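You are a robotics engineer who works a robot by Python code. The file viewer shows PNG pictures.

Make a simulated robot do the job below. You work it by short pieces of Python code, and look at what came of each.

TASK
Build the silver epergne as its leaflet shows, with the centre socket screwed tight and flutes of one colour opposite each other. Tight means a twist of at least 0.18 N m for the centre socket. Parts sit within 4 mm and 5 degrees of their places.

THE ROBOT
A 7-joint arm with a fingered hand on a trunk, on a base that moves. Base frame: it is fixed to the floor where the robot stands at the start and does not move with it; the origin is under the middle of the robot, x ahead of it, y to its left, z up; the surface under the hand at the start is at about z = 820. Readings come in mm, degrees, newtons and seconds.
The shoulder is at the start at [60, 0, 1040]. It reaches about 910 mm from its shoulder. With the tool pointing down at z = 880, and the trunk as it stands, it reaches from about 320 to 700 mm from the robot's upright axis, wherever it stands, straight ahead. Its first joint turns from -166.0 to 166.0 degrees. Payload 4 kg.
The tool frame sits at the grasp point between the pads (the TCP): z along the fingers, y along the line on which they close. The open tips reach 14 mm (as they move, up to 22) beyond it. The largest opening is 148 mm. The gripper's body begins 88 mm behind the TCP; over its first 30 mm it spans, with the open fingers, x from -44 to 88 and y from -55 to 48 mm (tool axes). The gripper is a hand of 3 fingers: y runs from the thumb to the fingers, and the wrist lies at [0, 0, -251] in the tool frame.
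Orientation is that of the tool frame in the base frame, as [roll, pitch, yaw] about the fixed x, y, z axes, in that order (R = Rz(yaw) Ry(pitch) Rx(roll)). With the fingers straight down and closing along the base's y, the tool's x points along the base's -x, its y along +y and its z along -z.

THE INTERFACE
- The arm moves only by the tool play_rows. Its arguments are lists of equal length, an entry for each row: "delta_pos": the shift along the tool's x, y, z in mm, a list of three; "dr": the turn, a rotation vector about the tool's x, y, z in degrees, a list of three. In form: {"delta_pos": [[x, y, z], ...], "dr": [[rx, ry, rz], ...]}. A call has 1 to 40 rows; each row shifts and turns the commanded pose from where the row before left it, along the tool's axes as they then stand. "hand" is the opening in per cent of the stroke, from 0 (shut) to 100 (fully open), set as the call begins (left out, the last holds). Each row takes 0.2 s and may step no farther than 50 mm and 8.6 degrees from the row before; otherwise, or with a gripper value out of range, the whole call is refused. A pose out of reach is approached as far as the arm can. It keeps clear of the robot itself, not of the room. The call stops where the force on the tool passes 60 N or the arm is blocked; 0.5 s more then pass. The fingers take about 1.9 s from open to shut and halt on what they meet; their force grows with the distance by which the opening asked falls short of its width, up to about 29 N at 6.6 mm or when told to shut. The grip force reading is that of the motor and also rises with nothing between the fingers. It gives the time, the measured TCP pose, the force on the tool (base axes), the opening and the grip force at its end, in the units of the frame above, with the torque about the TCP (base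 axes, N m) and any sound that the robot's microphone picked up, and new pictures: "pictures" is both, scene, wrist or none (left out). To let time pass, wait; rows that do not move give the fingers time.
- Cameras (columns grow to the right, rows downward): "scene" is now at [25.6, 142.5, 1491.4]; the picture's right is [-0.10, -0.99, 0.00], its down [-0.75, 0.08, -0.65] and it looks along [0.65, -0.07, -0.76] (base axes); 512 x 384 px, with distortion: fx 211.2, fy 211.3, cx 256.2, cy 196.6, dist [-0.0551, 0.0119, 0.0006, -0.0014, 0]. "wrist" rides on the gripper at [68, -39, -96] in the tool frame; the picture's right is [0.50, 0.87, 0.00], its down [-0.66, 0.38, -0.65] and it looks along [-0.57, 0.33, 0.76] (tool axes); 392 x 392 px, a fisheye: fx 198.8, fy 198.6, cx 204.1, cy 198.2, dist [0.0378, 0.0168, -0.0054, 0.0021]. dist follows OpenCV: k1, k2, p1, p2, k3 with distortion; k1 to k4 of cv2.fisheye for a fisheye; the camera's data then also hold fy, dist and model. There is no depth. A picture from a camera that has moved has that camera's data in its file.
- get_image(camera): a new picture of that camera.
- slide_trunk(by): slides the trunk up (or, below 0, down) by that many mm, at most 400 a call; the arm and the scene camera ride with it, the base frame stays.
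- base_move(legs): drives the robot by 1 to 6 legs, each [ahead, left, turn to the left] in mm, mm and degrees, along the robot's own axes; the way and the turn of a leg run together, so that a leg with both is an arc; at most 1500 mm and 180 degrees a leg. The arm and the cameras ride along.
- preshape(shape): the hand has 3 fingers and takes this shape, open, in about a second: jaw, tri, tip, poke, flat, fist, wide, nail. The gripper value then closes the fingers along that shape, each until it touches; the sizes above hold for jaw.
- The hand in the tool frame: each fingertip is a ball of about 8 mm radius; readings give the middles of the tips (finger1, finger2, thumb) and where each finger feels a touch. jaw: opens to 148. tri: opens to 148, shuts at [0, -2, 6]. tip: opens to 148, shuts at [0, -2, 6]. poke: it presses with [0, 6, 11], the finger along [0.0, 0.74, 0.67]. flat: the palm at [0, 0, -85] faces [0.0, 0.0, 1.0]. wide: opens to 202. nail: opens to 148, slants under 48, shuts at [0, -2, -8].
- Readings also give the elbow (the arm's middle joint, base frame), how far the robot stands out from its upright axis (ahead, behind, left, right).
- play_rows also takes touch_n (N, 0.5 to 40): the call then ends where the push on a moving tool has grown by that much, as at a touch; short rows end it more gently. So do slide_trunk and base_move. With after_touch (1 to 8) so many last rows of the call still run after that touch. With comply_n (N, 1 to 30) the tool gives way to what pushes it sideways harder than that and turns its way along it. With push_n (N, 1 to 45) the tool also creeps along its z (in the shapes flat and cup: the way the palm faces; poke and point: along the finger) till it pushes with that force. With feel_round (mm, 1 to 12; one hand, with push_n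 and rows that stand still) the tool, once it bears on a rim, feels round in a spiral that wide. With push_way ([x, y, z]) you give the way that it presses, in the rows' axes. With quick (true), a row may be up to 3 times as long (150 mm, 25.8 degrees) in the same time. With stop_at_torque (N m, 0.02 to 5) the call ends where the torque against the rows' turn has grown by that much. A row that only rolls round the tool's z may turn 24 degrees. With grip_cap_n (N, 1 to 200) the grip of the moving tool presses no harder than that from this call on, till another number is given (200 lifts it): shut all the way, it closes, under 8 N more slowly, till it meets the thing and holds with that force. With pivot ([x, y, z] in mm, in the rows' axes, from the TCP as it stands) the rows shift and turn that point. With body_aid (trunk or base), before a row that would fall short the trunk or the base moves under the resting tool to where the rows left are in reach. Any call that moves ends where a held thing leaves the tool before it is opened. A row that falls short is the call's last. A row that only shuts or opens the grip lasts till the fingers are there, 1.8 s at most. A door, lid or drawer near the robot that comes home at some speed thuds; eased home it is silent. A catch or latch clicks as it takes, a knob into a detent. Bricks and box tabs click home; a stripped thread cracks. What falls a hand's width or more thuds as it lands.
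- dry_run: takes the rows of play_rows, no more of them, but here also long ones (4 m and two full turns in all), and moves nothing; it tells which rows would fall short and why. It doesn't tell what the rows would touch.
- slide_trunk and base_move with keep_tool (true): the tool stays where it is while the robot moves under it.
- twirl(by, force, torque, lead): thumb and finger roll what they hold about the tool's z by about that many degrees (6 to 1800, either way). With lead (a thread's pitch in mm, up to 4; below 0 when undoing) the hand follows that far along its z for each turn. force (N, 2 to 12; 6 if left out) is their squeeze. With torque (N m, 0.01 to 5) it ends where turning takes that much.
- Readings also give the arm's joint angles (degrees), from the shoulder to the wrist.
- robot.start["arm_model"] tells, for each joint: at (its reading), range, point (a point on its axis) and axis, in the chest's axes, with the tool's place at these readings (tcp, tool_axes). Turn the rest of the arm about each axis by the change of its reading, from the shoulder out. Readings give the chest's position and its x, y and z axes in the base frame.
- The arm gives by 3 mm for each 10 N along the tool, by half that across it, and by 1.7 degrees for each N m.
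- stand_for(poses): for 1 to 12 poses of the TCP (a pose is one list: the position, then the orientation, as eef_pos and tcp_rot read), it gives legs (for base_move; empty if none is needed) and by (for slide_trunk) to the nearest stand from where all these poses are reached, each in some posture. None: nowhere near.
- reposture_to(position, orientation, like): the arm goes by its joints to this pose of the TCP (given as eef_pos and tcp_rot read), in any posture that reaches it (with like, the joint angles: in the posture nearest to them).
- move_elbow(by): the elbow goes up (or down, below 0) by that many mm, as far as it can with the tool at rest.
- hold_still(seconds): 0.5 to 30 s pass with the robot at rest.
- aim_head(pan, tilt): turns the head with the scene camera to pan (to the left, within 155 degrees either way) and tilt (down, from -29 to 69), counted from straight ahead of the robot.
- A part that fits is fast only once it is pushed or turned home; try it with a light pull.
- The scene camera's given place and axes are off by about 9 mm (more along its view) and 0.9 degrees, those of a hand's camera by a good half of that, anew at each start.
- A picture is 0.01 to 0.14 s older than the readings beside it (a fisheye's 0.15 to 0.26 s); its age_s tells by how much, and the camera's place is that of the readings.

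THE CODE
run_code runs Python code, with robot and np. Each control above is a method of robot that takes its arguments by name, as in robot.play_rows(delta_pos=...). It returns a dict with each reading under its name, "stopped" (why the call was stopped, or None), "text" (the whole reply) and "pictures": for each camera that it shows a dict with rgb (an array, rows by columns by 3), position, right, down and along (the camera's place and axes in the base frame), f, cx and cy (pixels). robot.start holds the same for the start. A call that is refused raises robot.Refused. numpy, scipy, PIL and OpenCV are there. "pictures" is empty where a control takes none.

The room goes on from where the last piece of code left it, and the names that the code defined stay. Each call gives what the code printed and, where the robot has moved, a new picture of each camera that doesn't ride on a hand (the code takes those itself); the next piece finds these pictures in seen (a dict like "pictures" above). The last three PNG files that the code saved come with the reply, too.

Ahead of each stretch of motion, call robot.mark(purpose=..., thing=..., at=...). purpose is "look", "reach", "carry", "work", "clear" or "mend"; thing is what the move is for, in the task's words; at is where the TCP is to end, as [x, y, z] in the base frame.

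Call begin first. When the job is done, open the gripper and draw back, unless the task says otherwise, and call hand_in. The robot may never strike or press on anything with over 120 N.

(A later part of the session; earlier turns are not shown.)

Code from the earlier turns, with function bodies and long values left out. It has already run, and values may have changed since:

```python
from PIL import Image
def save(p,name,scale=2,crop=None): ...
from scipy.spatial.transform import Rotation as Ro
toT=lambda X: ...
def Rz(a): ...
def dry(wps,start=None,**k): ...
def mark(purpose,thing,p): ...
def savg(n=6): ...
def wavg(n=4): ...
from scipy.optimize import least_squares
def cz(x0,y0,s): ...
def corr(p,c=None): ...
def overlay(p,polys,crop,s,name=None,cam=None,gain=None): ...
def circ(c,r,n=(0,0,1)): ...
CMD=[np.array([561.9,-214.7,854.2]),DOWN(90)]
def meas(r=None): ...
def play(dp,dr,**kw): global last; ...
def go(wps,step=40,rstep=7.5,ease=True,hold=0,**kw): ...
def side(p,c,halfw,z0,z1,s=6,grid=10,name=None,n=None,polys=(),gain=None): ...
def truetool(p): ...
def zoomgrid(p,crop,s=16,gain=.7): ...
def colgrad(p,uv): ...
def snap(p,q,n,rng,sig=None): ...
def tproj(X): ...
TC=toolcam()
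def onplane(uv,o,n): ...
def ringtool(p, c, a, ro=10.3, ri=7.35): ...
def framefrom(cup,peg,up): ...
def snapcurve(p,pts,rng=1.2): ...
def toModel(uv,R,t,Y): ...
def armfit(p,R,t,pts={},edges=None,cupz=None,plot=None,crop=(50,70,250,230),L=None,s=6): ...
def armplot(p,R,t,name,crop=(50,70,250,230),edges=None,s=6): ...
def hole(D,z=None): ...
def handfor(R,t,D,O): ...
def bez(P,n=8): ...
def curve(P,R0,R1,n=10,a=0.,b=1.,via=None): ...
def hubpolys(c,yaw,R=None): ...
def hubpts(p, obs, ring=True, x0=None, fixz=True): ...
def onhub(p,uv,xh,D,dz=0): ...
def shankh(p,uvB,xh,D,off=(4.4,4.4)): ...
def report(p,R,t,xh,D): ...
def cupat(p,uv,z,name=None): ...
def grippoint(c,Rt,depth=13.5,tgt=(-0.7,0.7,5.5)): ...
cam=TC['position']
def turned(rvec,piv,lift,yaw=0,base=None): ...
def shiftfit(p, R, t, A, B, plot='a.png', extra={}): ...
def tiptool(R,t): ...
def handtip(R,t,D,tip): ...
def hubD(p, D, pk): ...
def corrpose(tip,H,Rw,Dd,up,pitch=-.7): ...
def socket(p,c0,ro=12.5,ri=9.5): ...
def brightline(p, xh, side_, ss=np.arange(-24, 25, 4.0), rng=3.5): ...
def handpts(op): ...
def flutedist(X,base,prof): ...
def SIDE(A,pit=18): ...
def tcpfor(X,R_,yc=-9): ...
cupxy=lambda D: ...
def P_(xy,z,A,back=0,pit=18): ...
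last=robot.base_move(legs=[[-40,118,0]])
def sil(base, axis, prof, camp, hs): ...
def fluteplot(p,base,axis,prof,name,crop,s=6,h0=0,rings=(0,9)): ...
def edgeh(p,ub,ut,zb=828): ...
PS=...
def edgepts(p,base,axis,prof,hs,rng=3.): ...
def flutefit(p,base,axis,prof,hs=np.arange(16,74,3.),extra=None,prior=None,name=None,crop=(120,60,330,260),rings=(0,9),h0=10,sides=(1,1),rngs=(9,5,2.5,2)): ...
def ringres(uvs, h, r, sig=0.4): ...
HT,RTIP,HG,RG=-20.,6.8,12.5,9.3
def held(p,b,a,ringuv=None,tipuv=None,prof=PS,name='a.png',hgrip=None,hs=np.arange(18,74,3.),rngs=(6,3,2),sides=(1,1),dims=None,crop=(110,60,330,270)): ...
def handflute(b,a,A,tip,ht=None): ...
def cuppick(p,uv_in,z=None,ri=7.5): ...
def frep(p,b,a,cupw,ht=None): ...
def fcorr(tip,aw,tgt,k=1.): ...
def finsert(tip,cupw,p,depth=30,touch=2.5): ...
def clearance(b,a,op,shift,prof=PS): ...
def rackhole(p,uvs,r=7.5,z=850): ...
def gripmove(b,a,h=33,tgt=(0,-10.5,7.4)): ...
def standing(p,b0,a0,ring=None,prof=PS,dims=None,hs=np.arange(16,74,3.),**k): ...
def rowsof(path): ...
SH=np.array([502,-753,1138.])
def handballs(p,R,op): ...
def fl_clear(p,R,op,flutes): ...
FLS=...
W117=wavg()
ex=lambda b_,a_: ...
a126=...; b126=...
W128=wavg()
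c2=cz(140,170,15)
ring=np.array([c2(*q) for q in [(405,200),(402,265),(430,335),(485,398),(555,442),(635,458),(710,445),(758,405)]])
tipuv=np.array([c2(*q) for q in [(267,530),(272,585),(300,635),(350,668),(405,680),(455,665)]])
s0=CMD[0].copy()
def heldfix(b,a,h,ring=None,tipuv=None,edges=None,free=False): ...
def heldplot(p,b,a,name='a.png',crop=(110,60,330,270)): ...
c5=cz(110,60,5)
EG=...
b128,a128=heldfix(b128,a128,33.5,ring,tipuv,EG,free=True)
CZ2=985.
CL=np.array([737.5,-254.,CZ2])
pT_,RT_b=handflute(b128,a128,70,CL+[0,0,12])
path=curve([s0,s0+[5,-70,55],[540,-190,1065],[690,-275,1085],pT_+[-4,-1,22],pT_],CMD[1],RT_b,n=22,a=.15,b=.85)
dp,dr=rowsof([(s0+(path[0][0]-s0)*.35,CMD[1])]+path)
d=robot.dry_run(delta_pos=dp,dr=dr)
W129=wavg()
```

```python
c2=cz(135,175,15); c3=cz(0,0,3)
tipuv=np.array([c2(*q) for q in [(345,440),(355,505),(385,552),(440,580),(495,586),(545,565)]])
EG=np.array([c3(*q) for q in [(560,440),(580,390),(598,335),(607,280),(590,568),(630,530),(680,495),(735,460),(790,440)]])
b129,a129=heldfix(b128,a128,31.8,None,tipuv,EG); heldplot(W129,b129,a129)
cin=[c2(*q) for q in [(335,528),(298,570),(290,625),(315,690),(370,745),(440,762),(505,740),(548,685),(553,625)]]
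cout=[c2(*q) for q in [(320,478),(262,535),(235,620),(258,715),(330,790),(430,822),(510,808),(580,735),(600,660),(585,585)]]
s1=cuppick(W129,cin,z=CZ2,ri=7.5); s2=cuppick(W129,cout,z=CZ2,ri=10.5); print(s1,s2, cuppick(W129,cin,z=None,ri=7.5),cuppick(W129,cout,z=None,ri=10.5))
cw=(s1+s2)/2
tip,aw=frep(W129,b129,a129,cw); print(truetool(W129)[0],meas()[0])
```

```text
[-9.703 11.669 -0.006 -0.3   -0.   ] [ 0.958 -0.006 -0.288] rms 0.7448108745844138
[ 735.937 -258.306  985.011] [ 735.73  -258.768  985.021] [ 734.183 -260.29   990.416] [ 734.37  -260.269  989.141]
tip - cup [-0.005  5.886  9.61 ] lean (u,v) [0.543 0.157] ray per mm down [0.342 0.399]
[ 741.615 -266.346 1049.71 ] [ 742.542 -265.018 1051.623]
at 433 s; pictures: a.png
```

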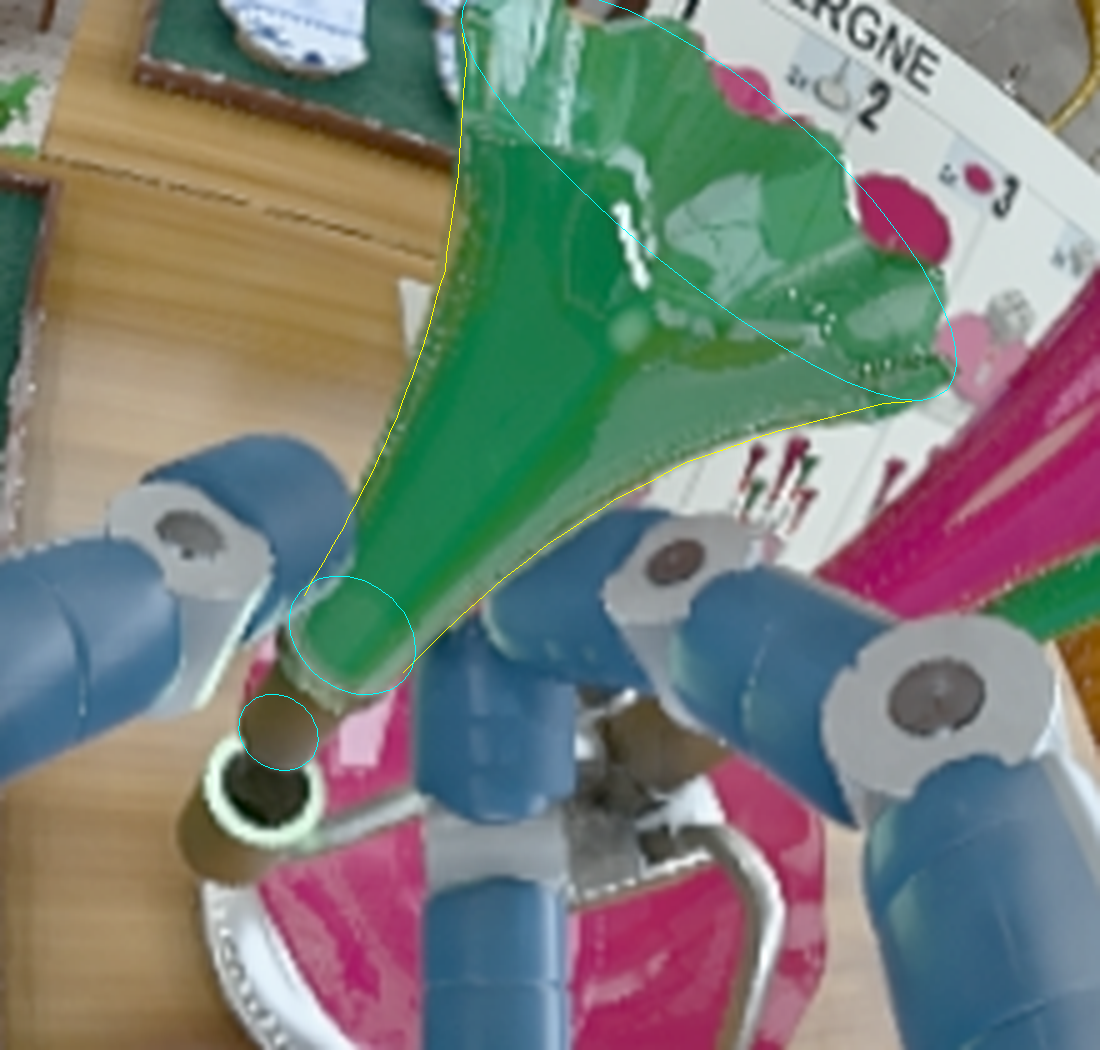

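```python
v=cw-toT(corr(W129)['position']); v=v/-v[2]
pc,Rc=fcorr(tip,aw,cw+[0,0,3.5]-np.r_[v[:2],0]*1.5)
mark('carry','green flute',pc+[0,0,-27])
go([(pc,Rc)],step=4,hold=1,touch_n=2.5,pictures='none')
W130=wavg(6)
overlay(W130,[],(140,180,195,235),18,'b.png',gain=.7)
heldplot(W130,b129,a129)
```

```text
t 434.4 stopped: None | pT [ 742.975 -271.794 1044.9  ] z [0.328, 0.899, -0.291] yaw -20.1 | F_T [ 0.224 -0.283 -1.2  ] M [0.03, -0.02, -0.01] gap 18.5 grip 9.4
    {'shape': 'jaw', 'fingertips': [[5.5, 5.0, 5.2], [-6.7, 4.2, 5.4], [-0.1, -26.8, 6.7]], 'touch': [None, None, [0.7, -21.2, 8.2]], 'joint angles': [93.2, 62.3, 72.5, 138.8, 6.7, -55.6, 27.4], "joints allow a turn about the tool's z of": [210.0, -360.0]}
    cmd [ 743.085 -272.817 1045.059] meas-cmd [-0.357  0.731  0.161] [-0.13, -0.24, -0.22]
at 434 s; pictures: scene, b.png, a.png
```

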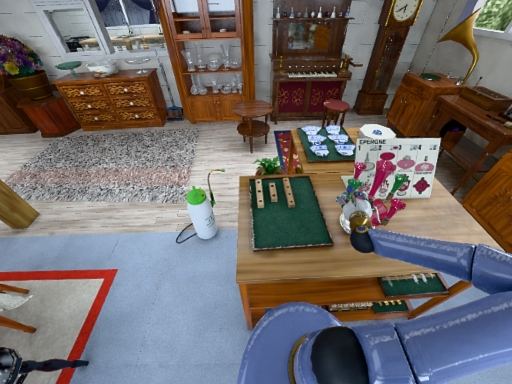

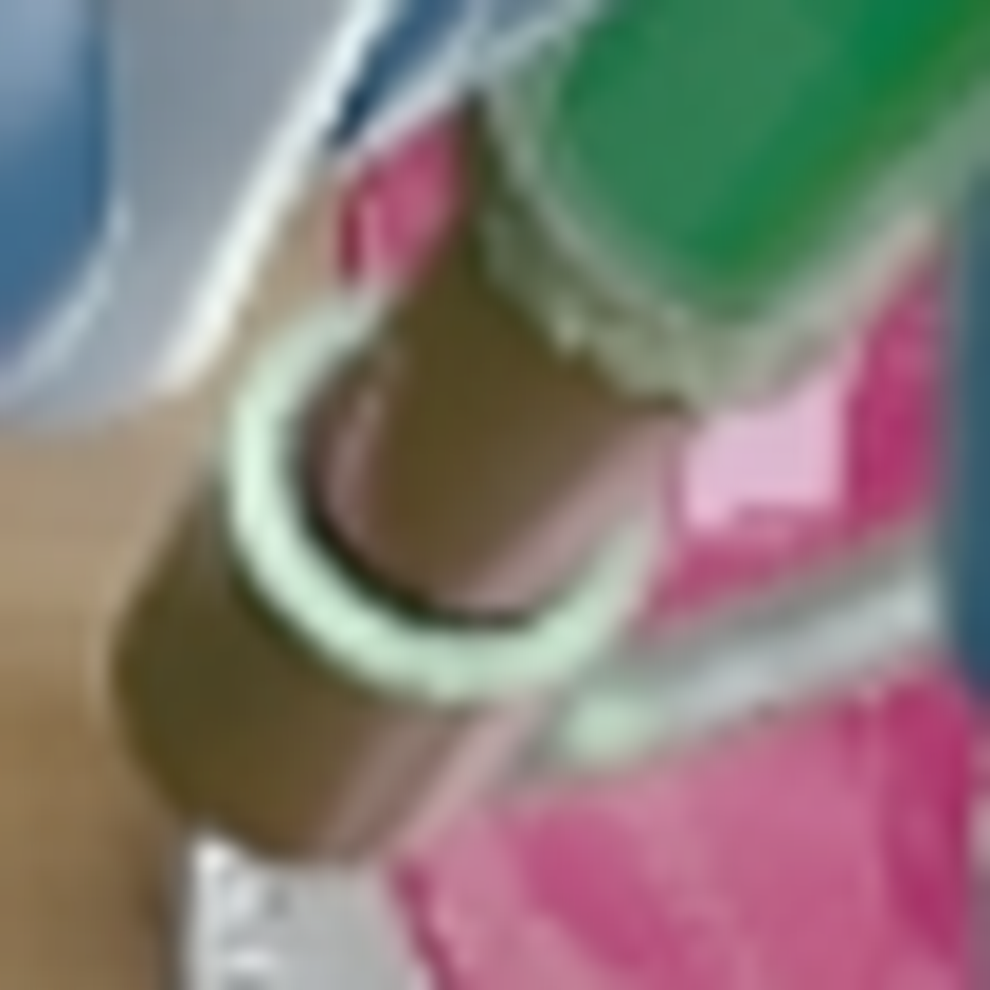

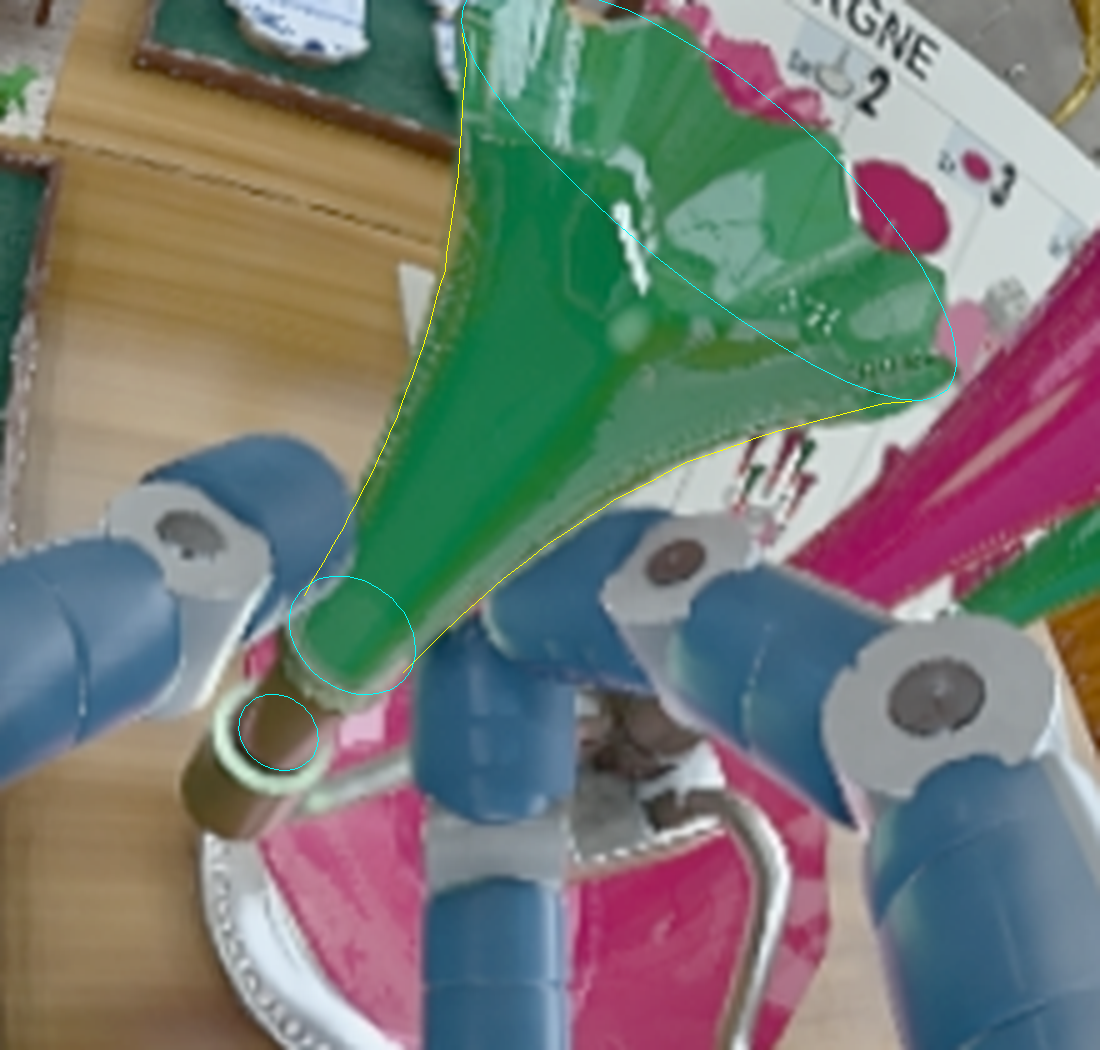

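```python
c2=cz(140,180,18)
tipuv=np.array([c2(*q) for q in [(318,455),(328,515),(365,568),(425,602),(490,610),(545,592)]])
b130,a130=heldfix(b129,a129,31.8,None,tipuv,EG)
cin=[c2(*q) for q in [(335,360),(295,410),(283,470),(305,545),(365,603),(450,630),(530,622),(590,575)]]
cout=[c2(*q) for q in [(320,305),(250,370),(225,460),(248,575),(330,660),(440,702),(530,695),(610,640),(655,555)]]
zz=[cuppick(W130,cin,z=None,ri=7.5),cuppick(W130,cout,z=None,ri=10.5)]; print(zz)
P,Rt=truetool(W130); tip=P+Rt@(b130+HT*a130); print(P,tip)
zc=tip[2]-1.8
cw=(cuppick(W130,cin,z=zc,ri=7.5)+cuppick(W130,cout,z=zc,ri=10.5))/2
tip,aw=frep(W130,b130,a130,cw)
```

```text
[-9.858 11.635 -0.003 -0.302  0.   ] [ 0.957 -0.002 -0.289] rms 0.7699669512202741
[array([ 735.929, -261.08 ,  991.137]), array([ 737.53 , -259.247,  986.02 ])]
[ 742.89  -273.71  1044.271] [ 737.26  -259.782  989.174]
tip - cup [ 0.139 -0.14   1.8  ] lean (u,v) [ 0.252 -0.061] ray per mm down [0.368 0.467]
at 434 s; pictures: none, as the robot has not moved
```

```python
finsert(tip,cw,W130,depth=30)
W131=wavg(6)
overlay(W131,[],(135,160,205,230),14,'b.png',gain=.7)
overlay(W131,[],(0,0,392,392),3,'a.png',gain=.7)
```

```text
t 436.4 stopped: stopped in row 7: the force on the tool changed by as much as was asked; the commanded pose now lies on the row's line, as far along as the tool got | pT [ 742.435 -271.514 1038.3  ] z [0.328, 0.899, -0.291] yaw -20.1 | F_T [ 1.236 -0.402  0.6  ] M [0.0, -0.02, -0.01] gap 18.4 grip 9.2
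    {'shape': 'jaw', 'fingertips': [[6.0, 3.5, 6.1], [-5.3, 2.8, 5.5], [-0.1, -26.8, 6.7]], 'touch': [None, None, [1.5, -21.0, 7.7]], 'joint angles': [92.7, 63.1, 71.7, 138.8, 5.6, -56.3, 27.5], "joints allow a turn about the tool's z of": [200.0, -360.0], 'stopped in row 7': "the force on the tool changed by as much as was asked; the commanded pose now lies on the row's line, as far along as the tool got"}
    cmd [ 742.946 -272.677 1011.759] meas-cmd [-1.081  0.925 28.011] [-0.02, -0.27, -0.18]
    resynced
went [-0.863  0.334 -5.45 ] depth about 3.7
at 436 s; pictures: scene, b.png, a.png
```

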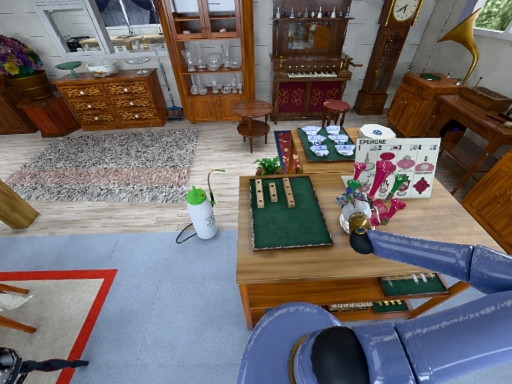

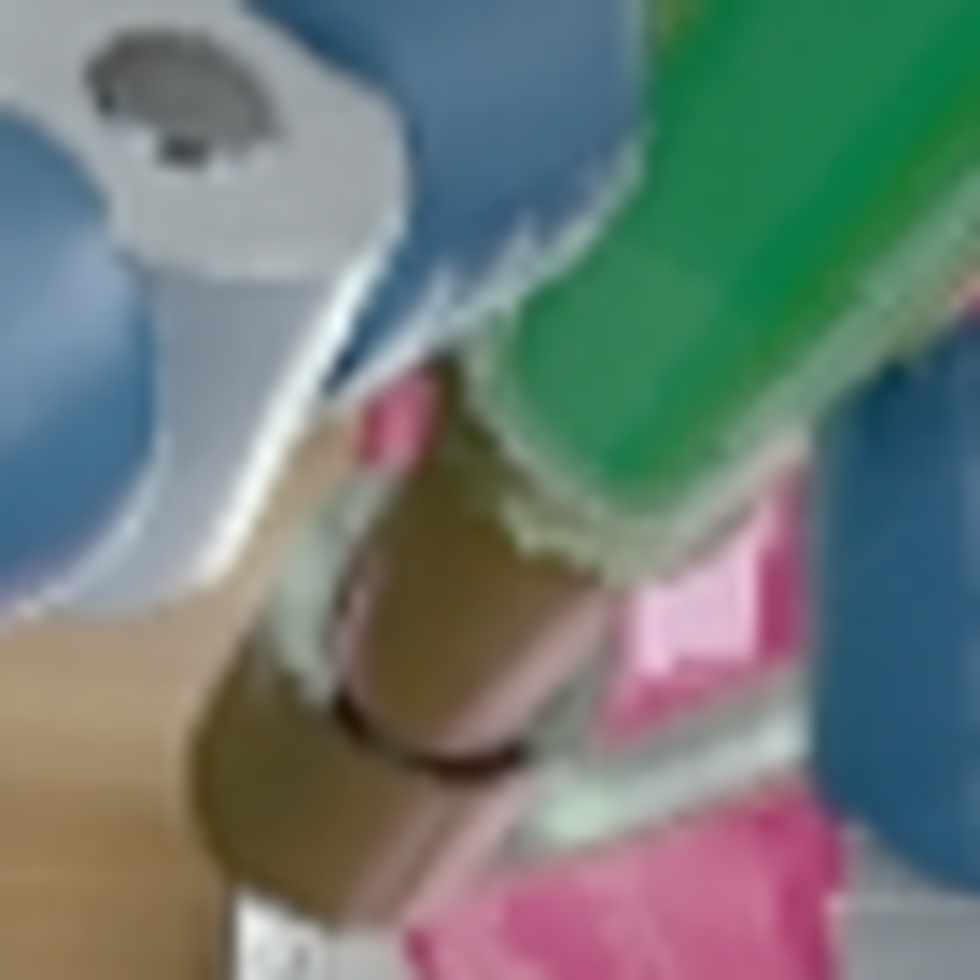

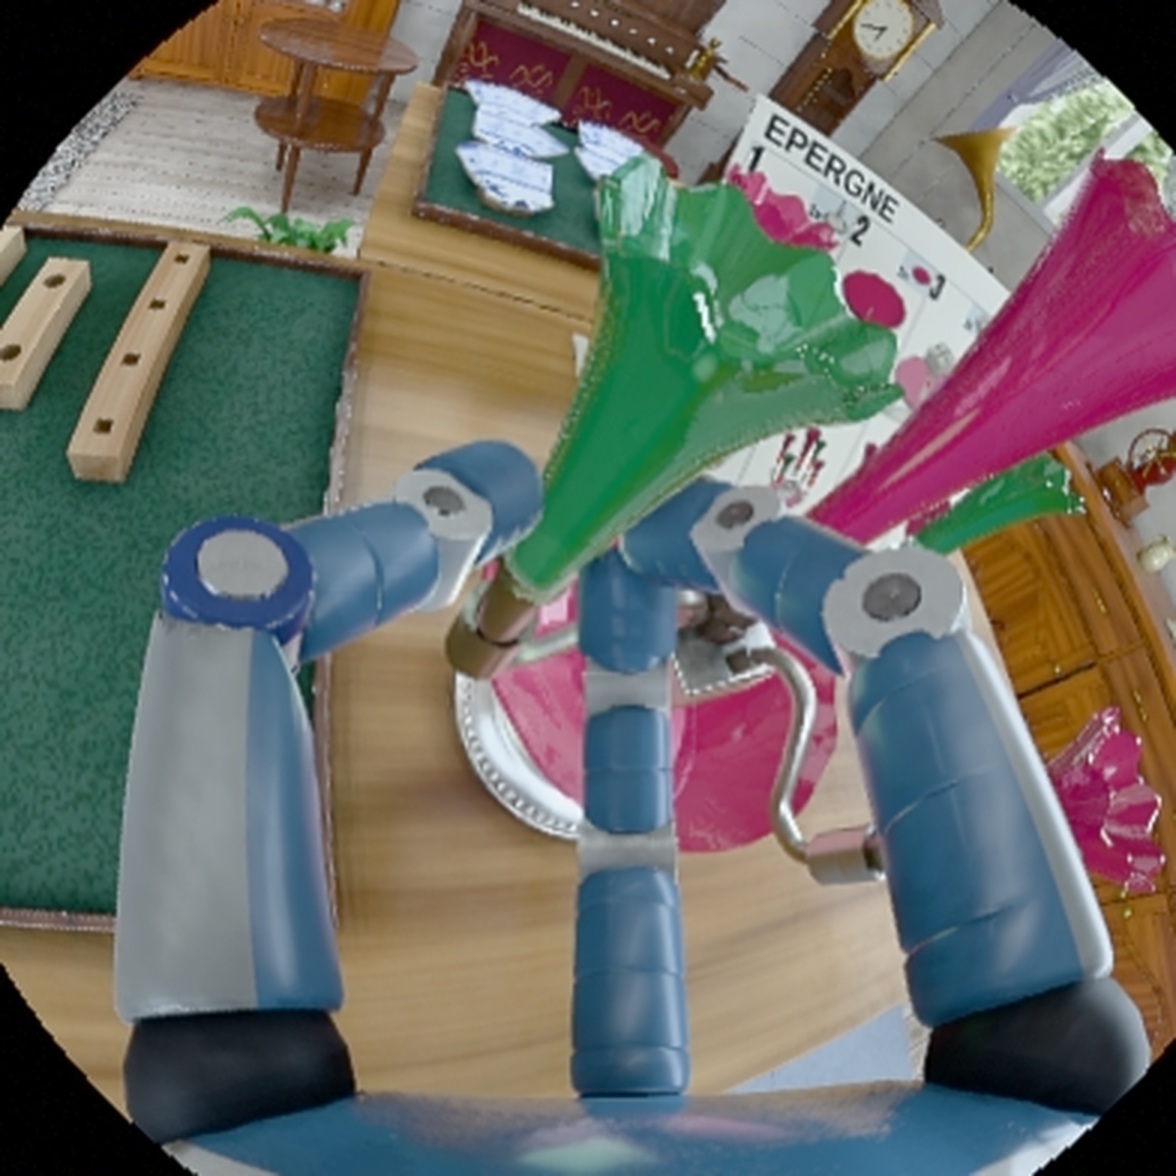

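```python
c2=cz(135,160,14)
tipuv=np.array([c2(*q) for q in [(335,640),(340,690),(375,735),(430,757),(480,752),(520,730)]])
b131,a131=heldfix(b130,a130,31.5,None,tipuv,EG+[-.5,-.5])
cout=np.array([c2(*q) for q in [(345,480),(290,540),(270,610),(290,680),(340,735),(410,772),(480,780),(550,755),(595,700),(612,640)]])
P,Rt=truetool(W131); tip=P+Rt@(b131+HT*a131)
s2=cuppick(W131,cout,z=tip[2],ri=10.5); print(tip,s2,tip-s2,cuppick(W131,cout,z=None,ri=10.5))
tip,aw=frep(W131,b131,a131,s2)
overlay(W131,[(circ(s2,10.5),'yellow'),(circ(s2,7.5),'yellow'),(circ(tip,RTIP),'cyan')],(146,185,186,225),24,'b.png',gain=.7)
```

```text
[-9.778 11.652 -0.014 -0.301 -0.   ] [ 0.958 -0.014 -0.288] rms 1.1148512298073188
[ 737.156 -260.828  983.282] [ 737.699 -258.634  983.272] [-0.543 -2.194  0.01 ] [ 738.524 -257.63   980.91 ]
tip - cup [-0.543 -2.194  0.01 ] lean (u,v) [-0.356  0.284] ray per mm down [0.382 0.485]
at 436 s; pictures: b.png
```

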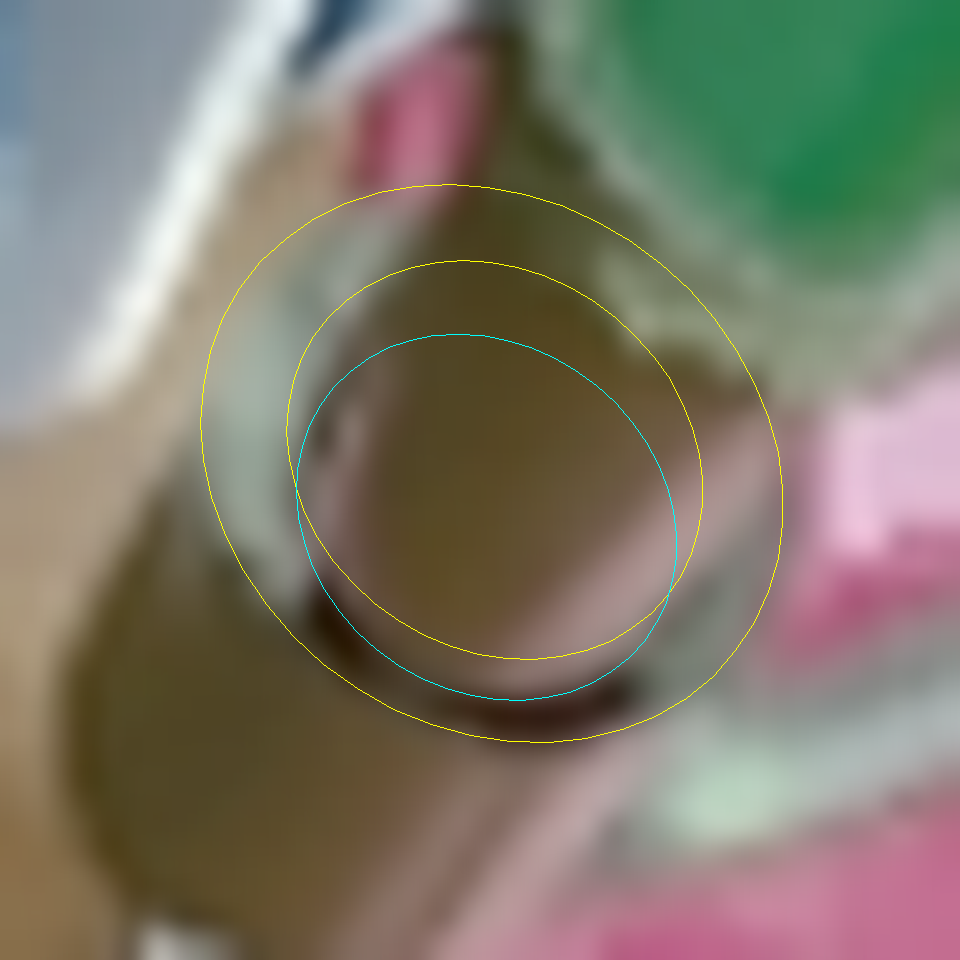

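```python
steps=[[.1,.5,1.6],[.4,1.7,0],[0,0,-1],[0,0,-1],[0,0,-1.5],[0,0,-2]]+[[0,0,-2.5]]*6+[[0,0,-1.5]]*7
m0=meas()[0]
mark('carry','green flute',CMD[0]+[.5,2.2,-24])
play([list(CMD[1].T@np.array(s,float)) for s in steps],[[0,0,0]]*len(steps),touch_n=2.2,pictures='none'); print('went',meas()[0]-m0)
W132=wavg(6)
overlay(W132,[],(135,160,205,230),14,'b.png',gain=.7)
overlay(W132,[],(0,0,392,392),3,'a.png',gain=.7)
```

```text
t 440.5 stopped: stopped in row 18: the force on the tool changed by as much as was asked; the commanded pose now lies on the row's line, as far along as the tool got | pT [ 742.264 -269.776 1015.5  ] z [0.328, 0.899, -0.291] yaw -20.1 | F_T [-0.388  1.072  1.2  ] M [0.01, -0.03, -0.05] gap 18.3 grip 9.0
    {'shape': 'jaw', 'fingertips': [[6.6, 3.9, 5.8], [-5.3, 2.8, 5.5], [-0.1, -26.8, 6.7]], 'touch': [None, None, [1.2, -20.8, 7.8]], 'joint angles': [90.9, 66.7, 67.9, 137.8, 1.6, -58.1, 27.6], "joints allow a turn about the tool's z of": [200.0, -360.0], 'stopped in row 18': "the force on the tool changed by as much as was asked; the commanded pose now lies on the row's line, as far along as the tool got"}
    cmd [ 742.365 -269.552 1010.37 ] meas-cmd [ 0.201 -0.554  5.519] [-0.03, 0.08, -0.06]
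    resynced
went [  0.701   1.646 -23.881]
at 440 s; pictures: scene, b.png, a.png
```

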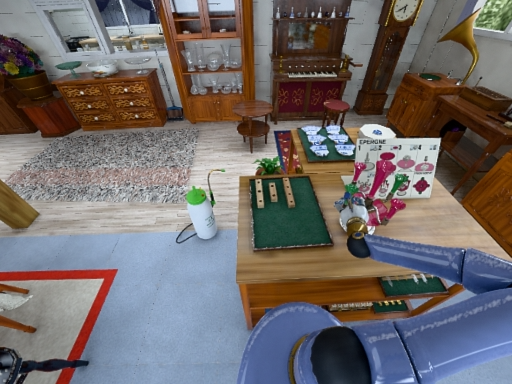

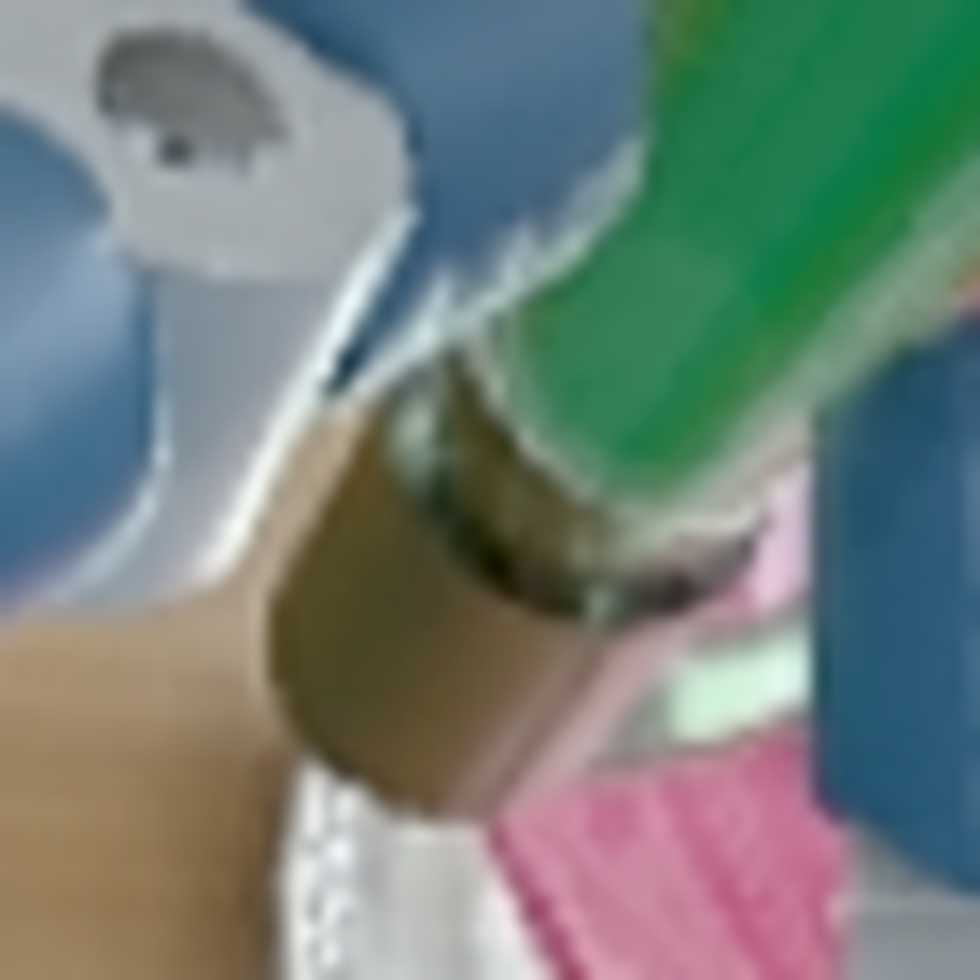

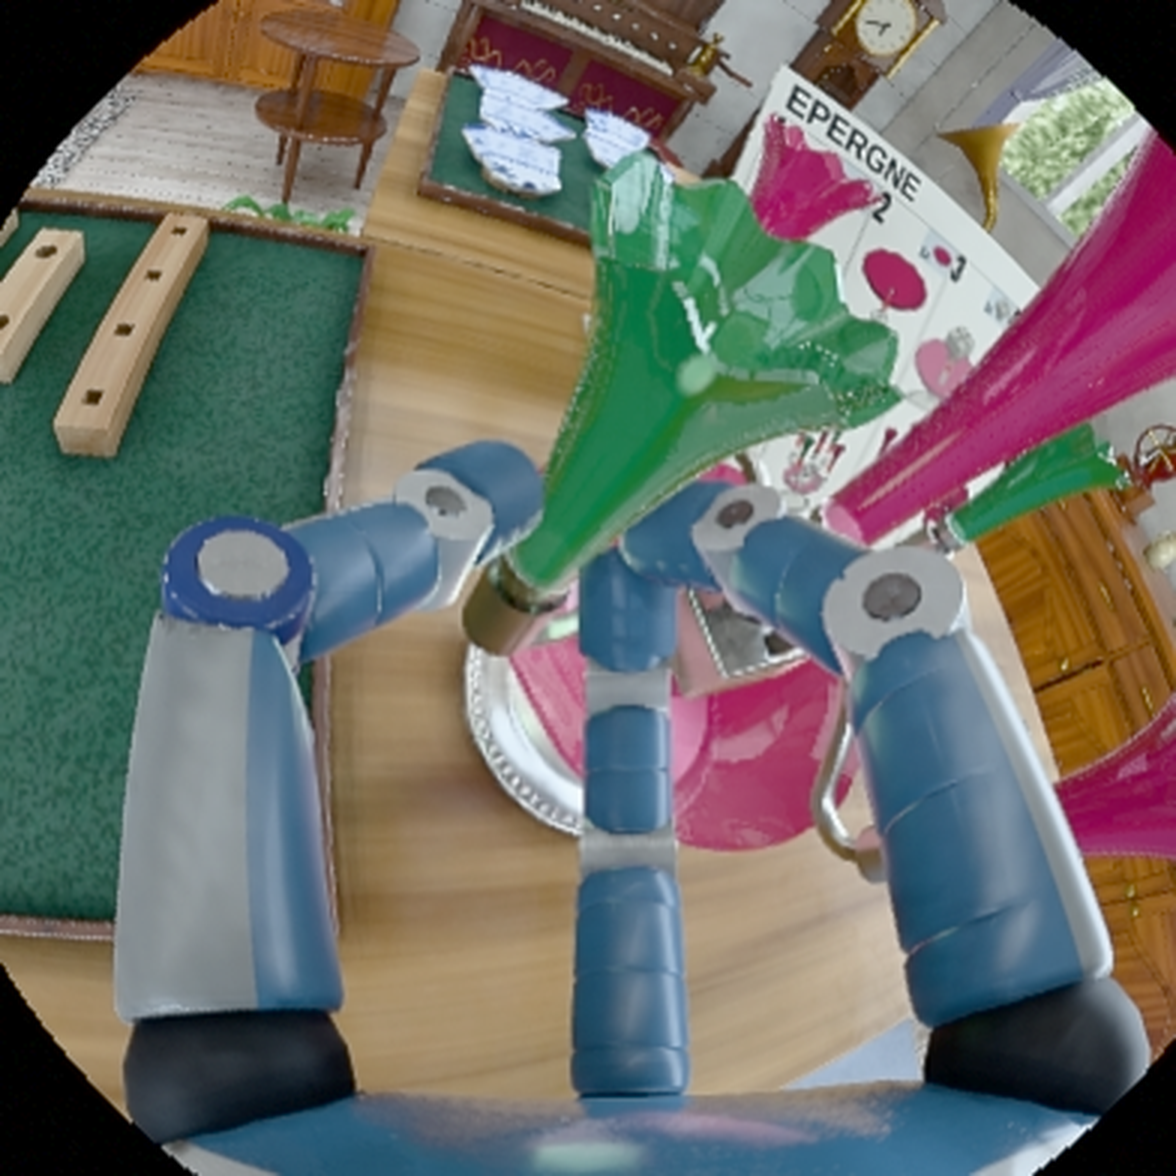

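```python
FLS['left']=((737.5,-257),981,PS)
p0,R0=CMD[0].copy(),CMD[1].copy()
ax=np.array([737.5,-257,0.]); Rr=Rz(-7)@R0
pr=p0+R0@[-6,1.5,-42]; pr=ax+Rz(-7)@(pr-ax)
pE=np.array([620,-320,1030.]); RE=SIDE(38,8)
first=[(p0+R0@[-3,1.5,-14],R0),(pr,Rr)]
path=curve([pr,pr+[-35,-12,2],pE],Rr,RE,n=6,a=0,b=1)
for q,R_ in first+path: print(np.round(q),int(np.linalg.norm(q-R_[:,2]*251-SH)),fl_clear(q,R_,35,FLS))
d=dry(first+path,start=CMD,step=20)
```

```text
[ 739. -284. 1017.] 292 {'big': 73, 'near': 73, 'far': 129, 'right': 168, 'left': 8}
[ 723. -309. 1022.] 259 {'big': 99, 'near': 86, 'far': 159, 'right': 191, 'left': 22}
[ 711. -312. 1023.] 252 {'big': 113, 'near': 99, 'far': 169, 'right': 205, 'left': 27}
[ 696. -315. 1024.] 250 {'big': 127, 'near': 115, 'far': 181, 'right': 220, 'left': 34}
[ 680. -317. 1025.] 254 {'big': 144, 'near': 132, 'far': 193, 'right': 237, 'left': 43}
[ 662. -319. 1027.] 264 {'big': 162, 'near': 151, 'far': 207, 'right': 256, 'left': 55}
[ 642. -320. 1028.] 279 {'big': 181, 'near': 171, 'far': 222, 'right': 276, 'left': 71}
[ 620. -320. 1030.] 299 {'big': 202, 'near': 193, 'far': 238, 'right': 298, 'left': 89}
9 rows: would fall short: row 4, 5, 6, 7, 8, 9 (row 4: joint 4 at its end (1 is at the shoulder); short by 20.0 mm and 6.0 degrees; another posture of the arm reaches the last pose; with body_aid the robot looks for a place from which the rows are in reach)
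fingertips at the last pose, as now bent (base frame): [[696.0, -109.0, 1035.0], [694.0, -111.0, 1024.0], [670.0, -93.0, 1028.0]]
at 440 s; pictures: scene
```

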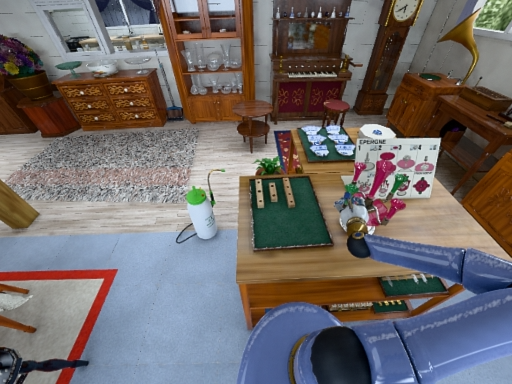

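```python
path=[]
for s,dg,pt in [(6,0,0),(15,-1,0),(27,-6,0),(39,-13,0),(53,-20,1),(70,-27,2.5),(90,-33,4.5),(110,-38,6.5),(126,-41.5,8),(135,-43,8.5)]:
    q=p0+R0@[-min(s*.2,6)-max(s-42,0)*.15,min(s/10,1.5),-s]
    Rq=R0@Ro.from_rotvec([0,pt,0],degrees=True).as_matrix()
    path.append((ax+Rz(dg)@(q-ax),Rz(dg)@Rq))
for q,R_ in path: print(np.round(q),np.round(R_[:,2],2),int(np.linalg.norm(q-R_[:,2]*251-SH)),fl_clear(q,R_,35,FLS))
dp,dr=rowsof([(p0,R0),(p0+R0@[0,.5,0],R0),(p0+R0@[0,1,0],R0)]+path)
print(np.round(np.linalg.norm(dr,axis=1),1))
d=robot.dry_run(delta_pos=dp,dr=dr); print(d['text'])
```

```text
[ 741. -276. 1016.] [ 0.33  0.9  -0.29] 300 {'big': 68, 'near': 73, 'far': 122, 'right': 164, 'left': 5}
[ 738. -285. 1017.] [ 0.34  0.89 -0.29] 290 {'big': 74, 'near': 74, 'far': 131, 'right': 169, 'left': 8}
[ 730. -296. 1019.] [ 0.42  0.86 -0.29] 274 {'big': 86, 'near': 82, 'far': 145, 'right': 180, 'left': 14}
[ 719. -304. 1021.] [ 0.52  0.8  -0.29] 265 {'big': 101, 'near': 92, 'far': 159, 'right': 194, 'left': 21}
[ 705. -312. 1024.] [ 0.62  0.74 -0.27] 264 {'big': 119, 'near': 107, 'far': 175, 'right': 211, 'left': 31}
[ 686. -320. 1026.] [ 0.71  0.66 -0.25] 272 {'big': 141, 'near': 126, 'far': 193, 'right': 233, 'left': 43}
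[ 664. -326. 1029.] [ 0.78  0.59 -0.21] 287 {'big': 165, 'near': 148, 'far': 213, 'right': 258, 'left': 61}
[ 641. -330. 1032.] [ 0.84  0.52 -0.18] 307 {'big': 188, 'near': 171, 'far': 229, 'right': 282, 'left': 80}
[ 622. -331. 1035.] [ 0.87  0.47 -0.15] 325 {'big': 206, 'near': 191, 'far': 242, 'right': 301, 'left': 96}
[ 612. -332. 1036.] [ 0.88  0.45 -0.15] 334 {'big': 215, 'near': 201, 'far': 249, 'right': 312, 'left': 105}
[0.  0.  0.  0.  1.  5.  7.  7.1 7.2 6.3 5.4 3.8 1.6]
every row is in reach
fingertips at the last pose, as now bent (base frame): [[693.0, -125.0, 1041.0], [690.0, -126.0, 1030.0], [671.0, -104.0, 1035.0]]
at 440 s; pictures: scene
```

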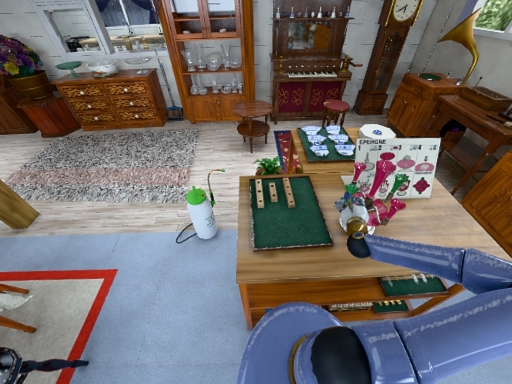

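```python
mark('clear','green flute',path[-1][0])
play(dp+[[0,0,0]],dr+[[0,0,0]],hand=35,pictures='none')
print('elbow',toT(last['elbow']))
W133=wavg(8); S133=savg(8)
overlay(W133,[],(0,0,392,392),3,'a.png',gain=.7)
save(S133,'b.png',8,crop=(320,130,450,250))
```

```text
t 444.5 stopped: None | pT [ 612.45  -332.428 1035.5  ] z [0.882, 0.448, -0.146] yaw -63.1 | F_T [ 0.128 -0.252 -0.1  ] M [0.0, 0.0, -0.02] gap 51.1 grip 0.1
    {'shape': 'jaw', 'fingertips': [[29.6, 17.6, 6.6], [-28.7, 17.1, 5.6], [-0.8, -34.3, 6.0]], 'joint angles': [25.4, 53.0, 50.7, 132.2, 68.5, -115.6, 71.1], "joints allow a turn about the tool's z of": [100.0, -250.0]}
    cmd [ 612.487 -332.296 1035.947] meas-cmd [-0.388 -0.285 -0.537] [-0.02, 0.06, 0.08]
elbow [ 602.085 -487.62  1321.   ]
at 444 s; pictures: scene, a.png, b.png
```

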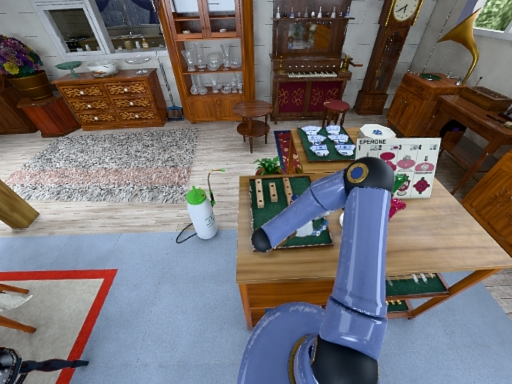

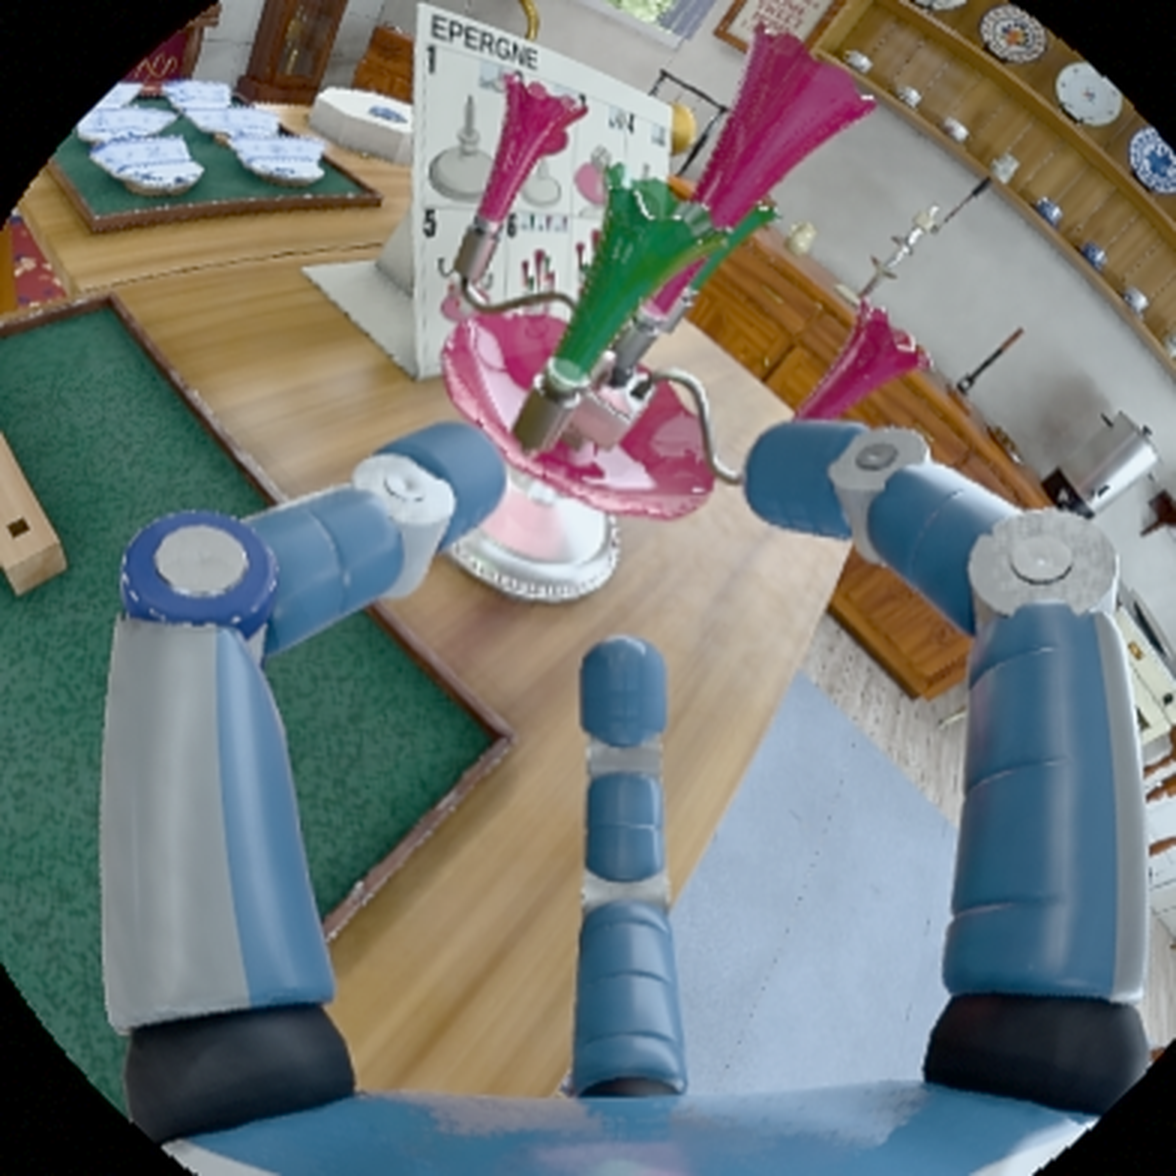

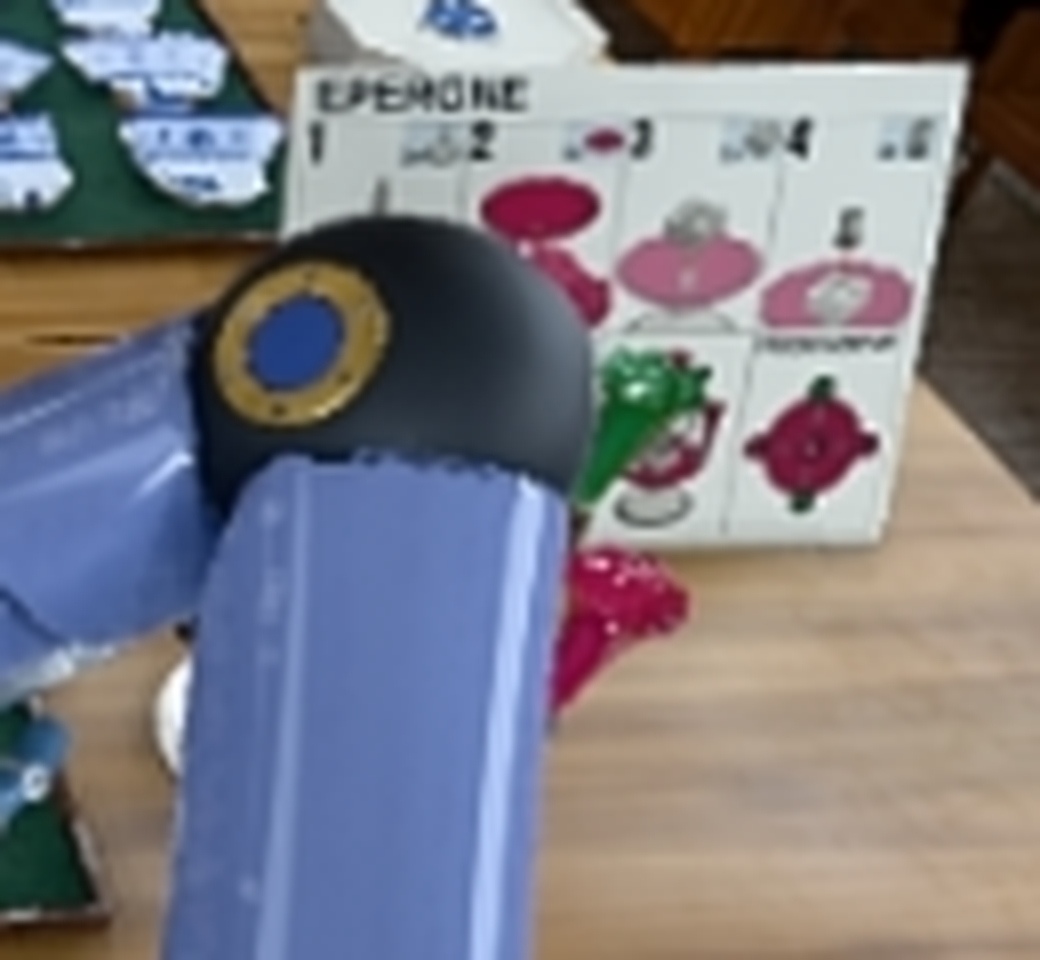

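```python
def prof_poly(xy,z0,prof,p):
    cp=toT(corr(p)['position']); n=np.array(xy)-cp[:2]; n/=np.linalg.norm(n); rt=np.array([n[1],-n[0],0])
    return [([np.r_[xy,z+z0-852]+s*r*rt for z,r in prof[2:]],'yellow') for s in(-1,1)]
ims=[]
for k,W in (('far',W133),('left',W133),('big',W133),('near',W117),('right',W117)):
    xy,z0,prof=FLS[k]
    ims.append(side(W,xy,40,940,1170,s=4,grid=20,gain=.7,polys=prof_poly(xy,z0,prof,W)))
I=Image.new('RGB',(1600,920)); [I.paste(im,(320*i,0)) for i,im in enumerate(ims)]; I.save('a.png')
side(W133,(844.5,-236.5),160,800,1170,s=3,grid=0,name='b.png',gain=.7)
side(W117,(844.5,-236.5),140,880,1100,s=4,grid=0,name='c.png',gain=.7)
```

```text
at 444 s; pictures: a.png, b.png, c.png
```

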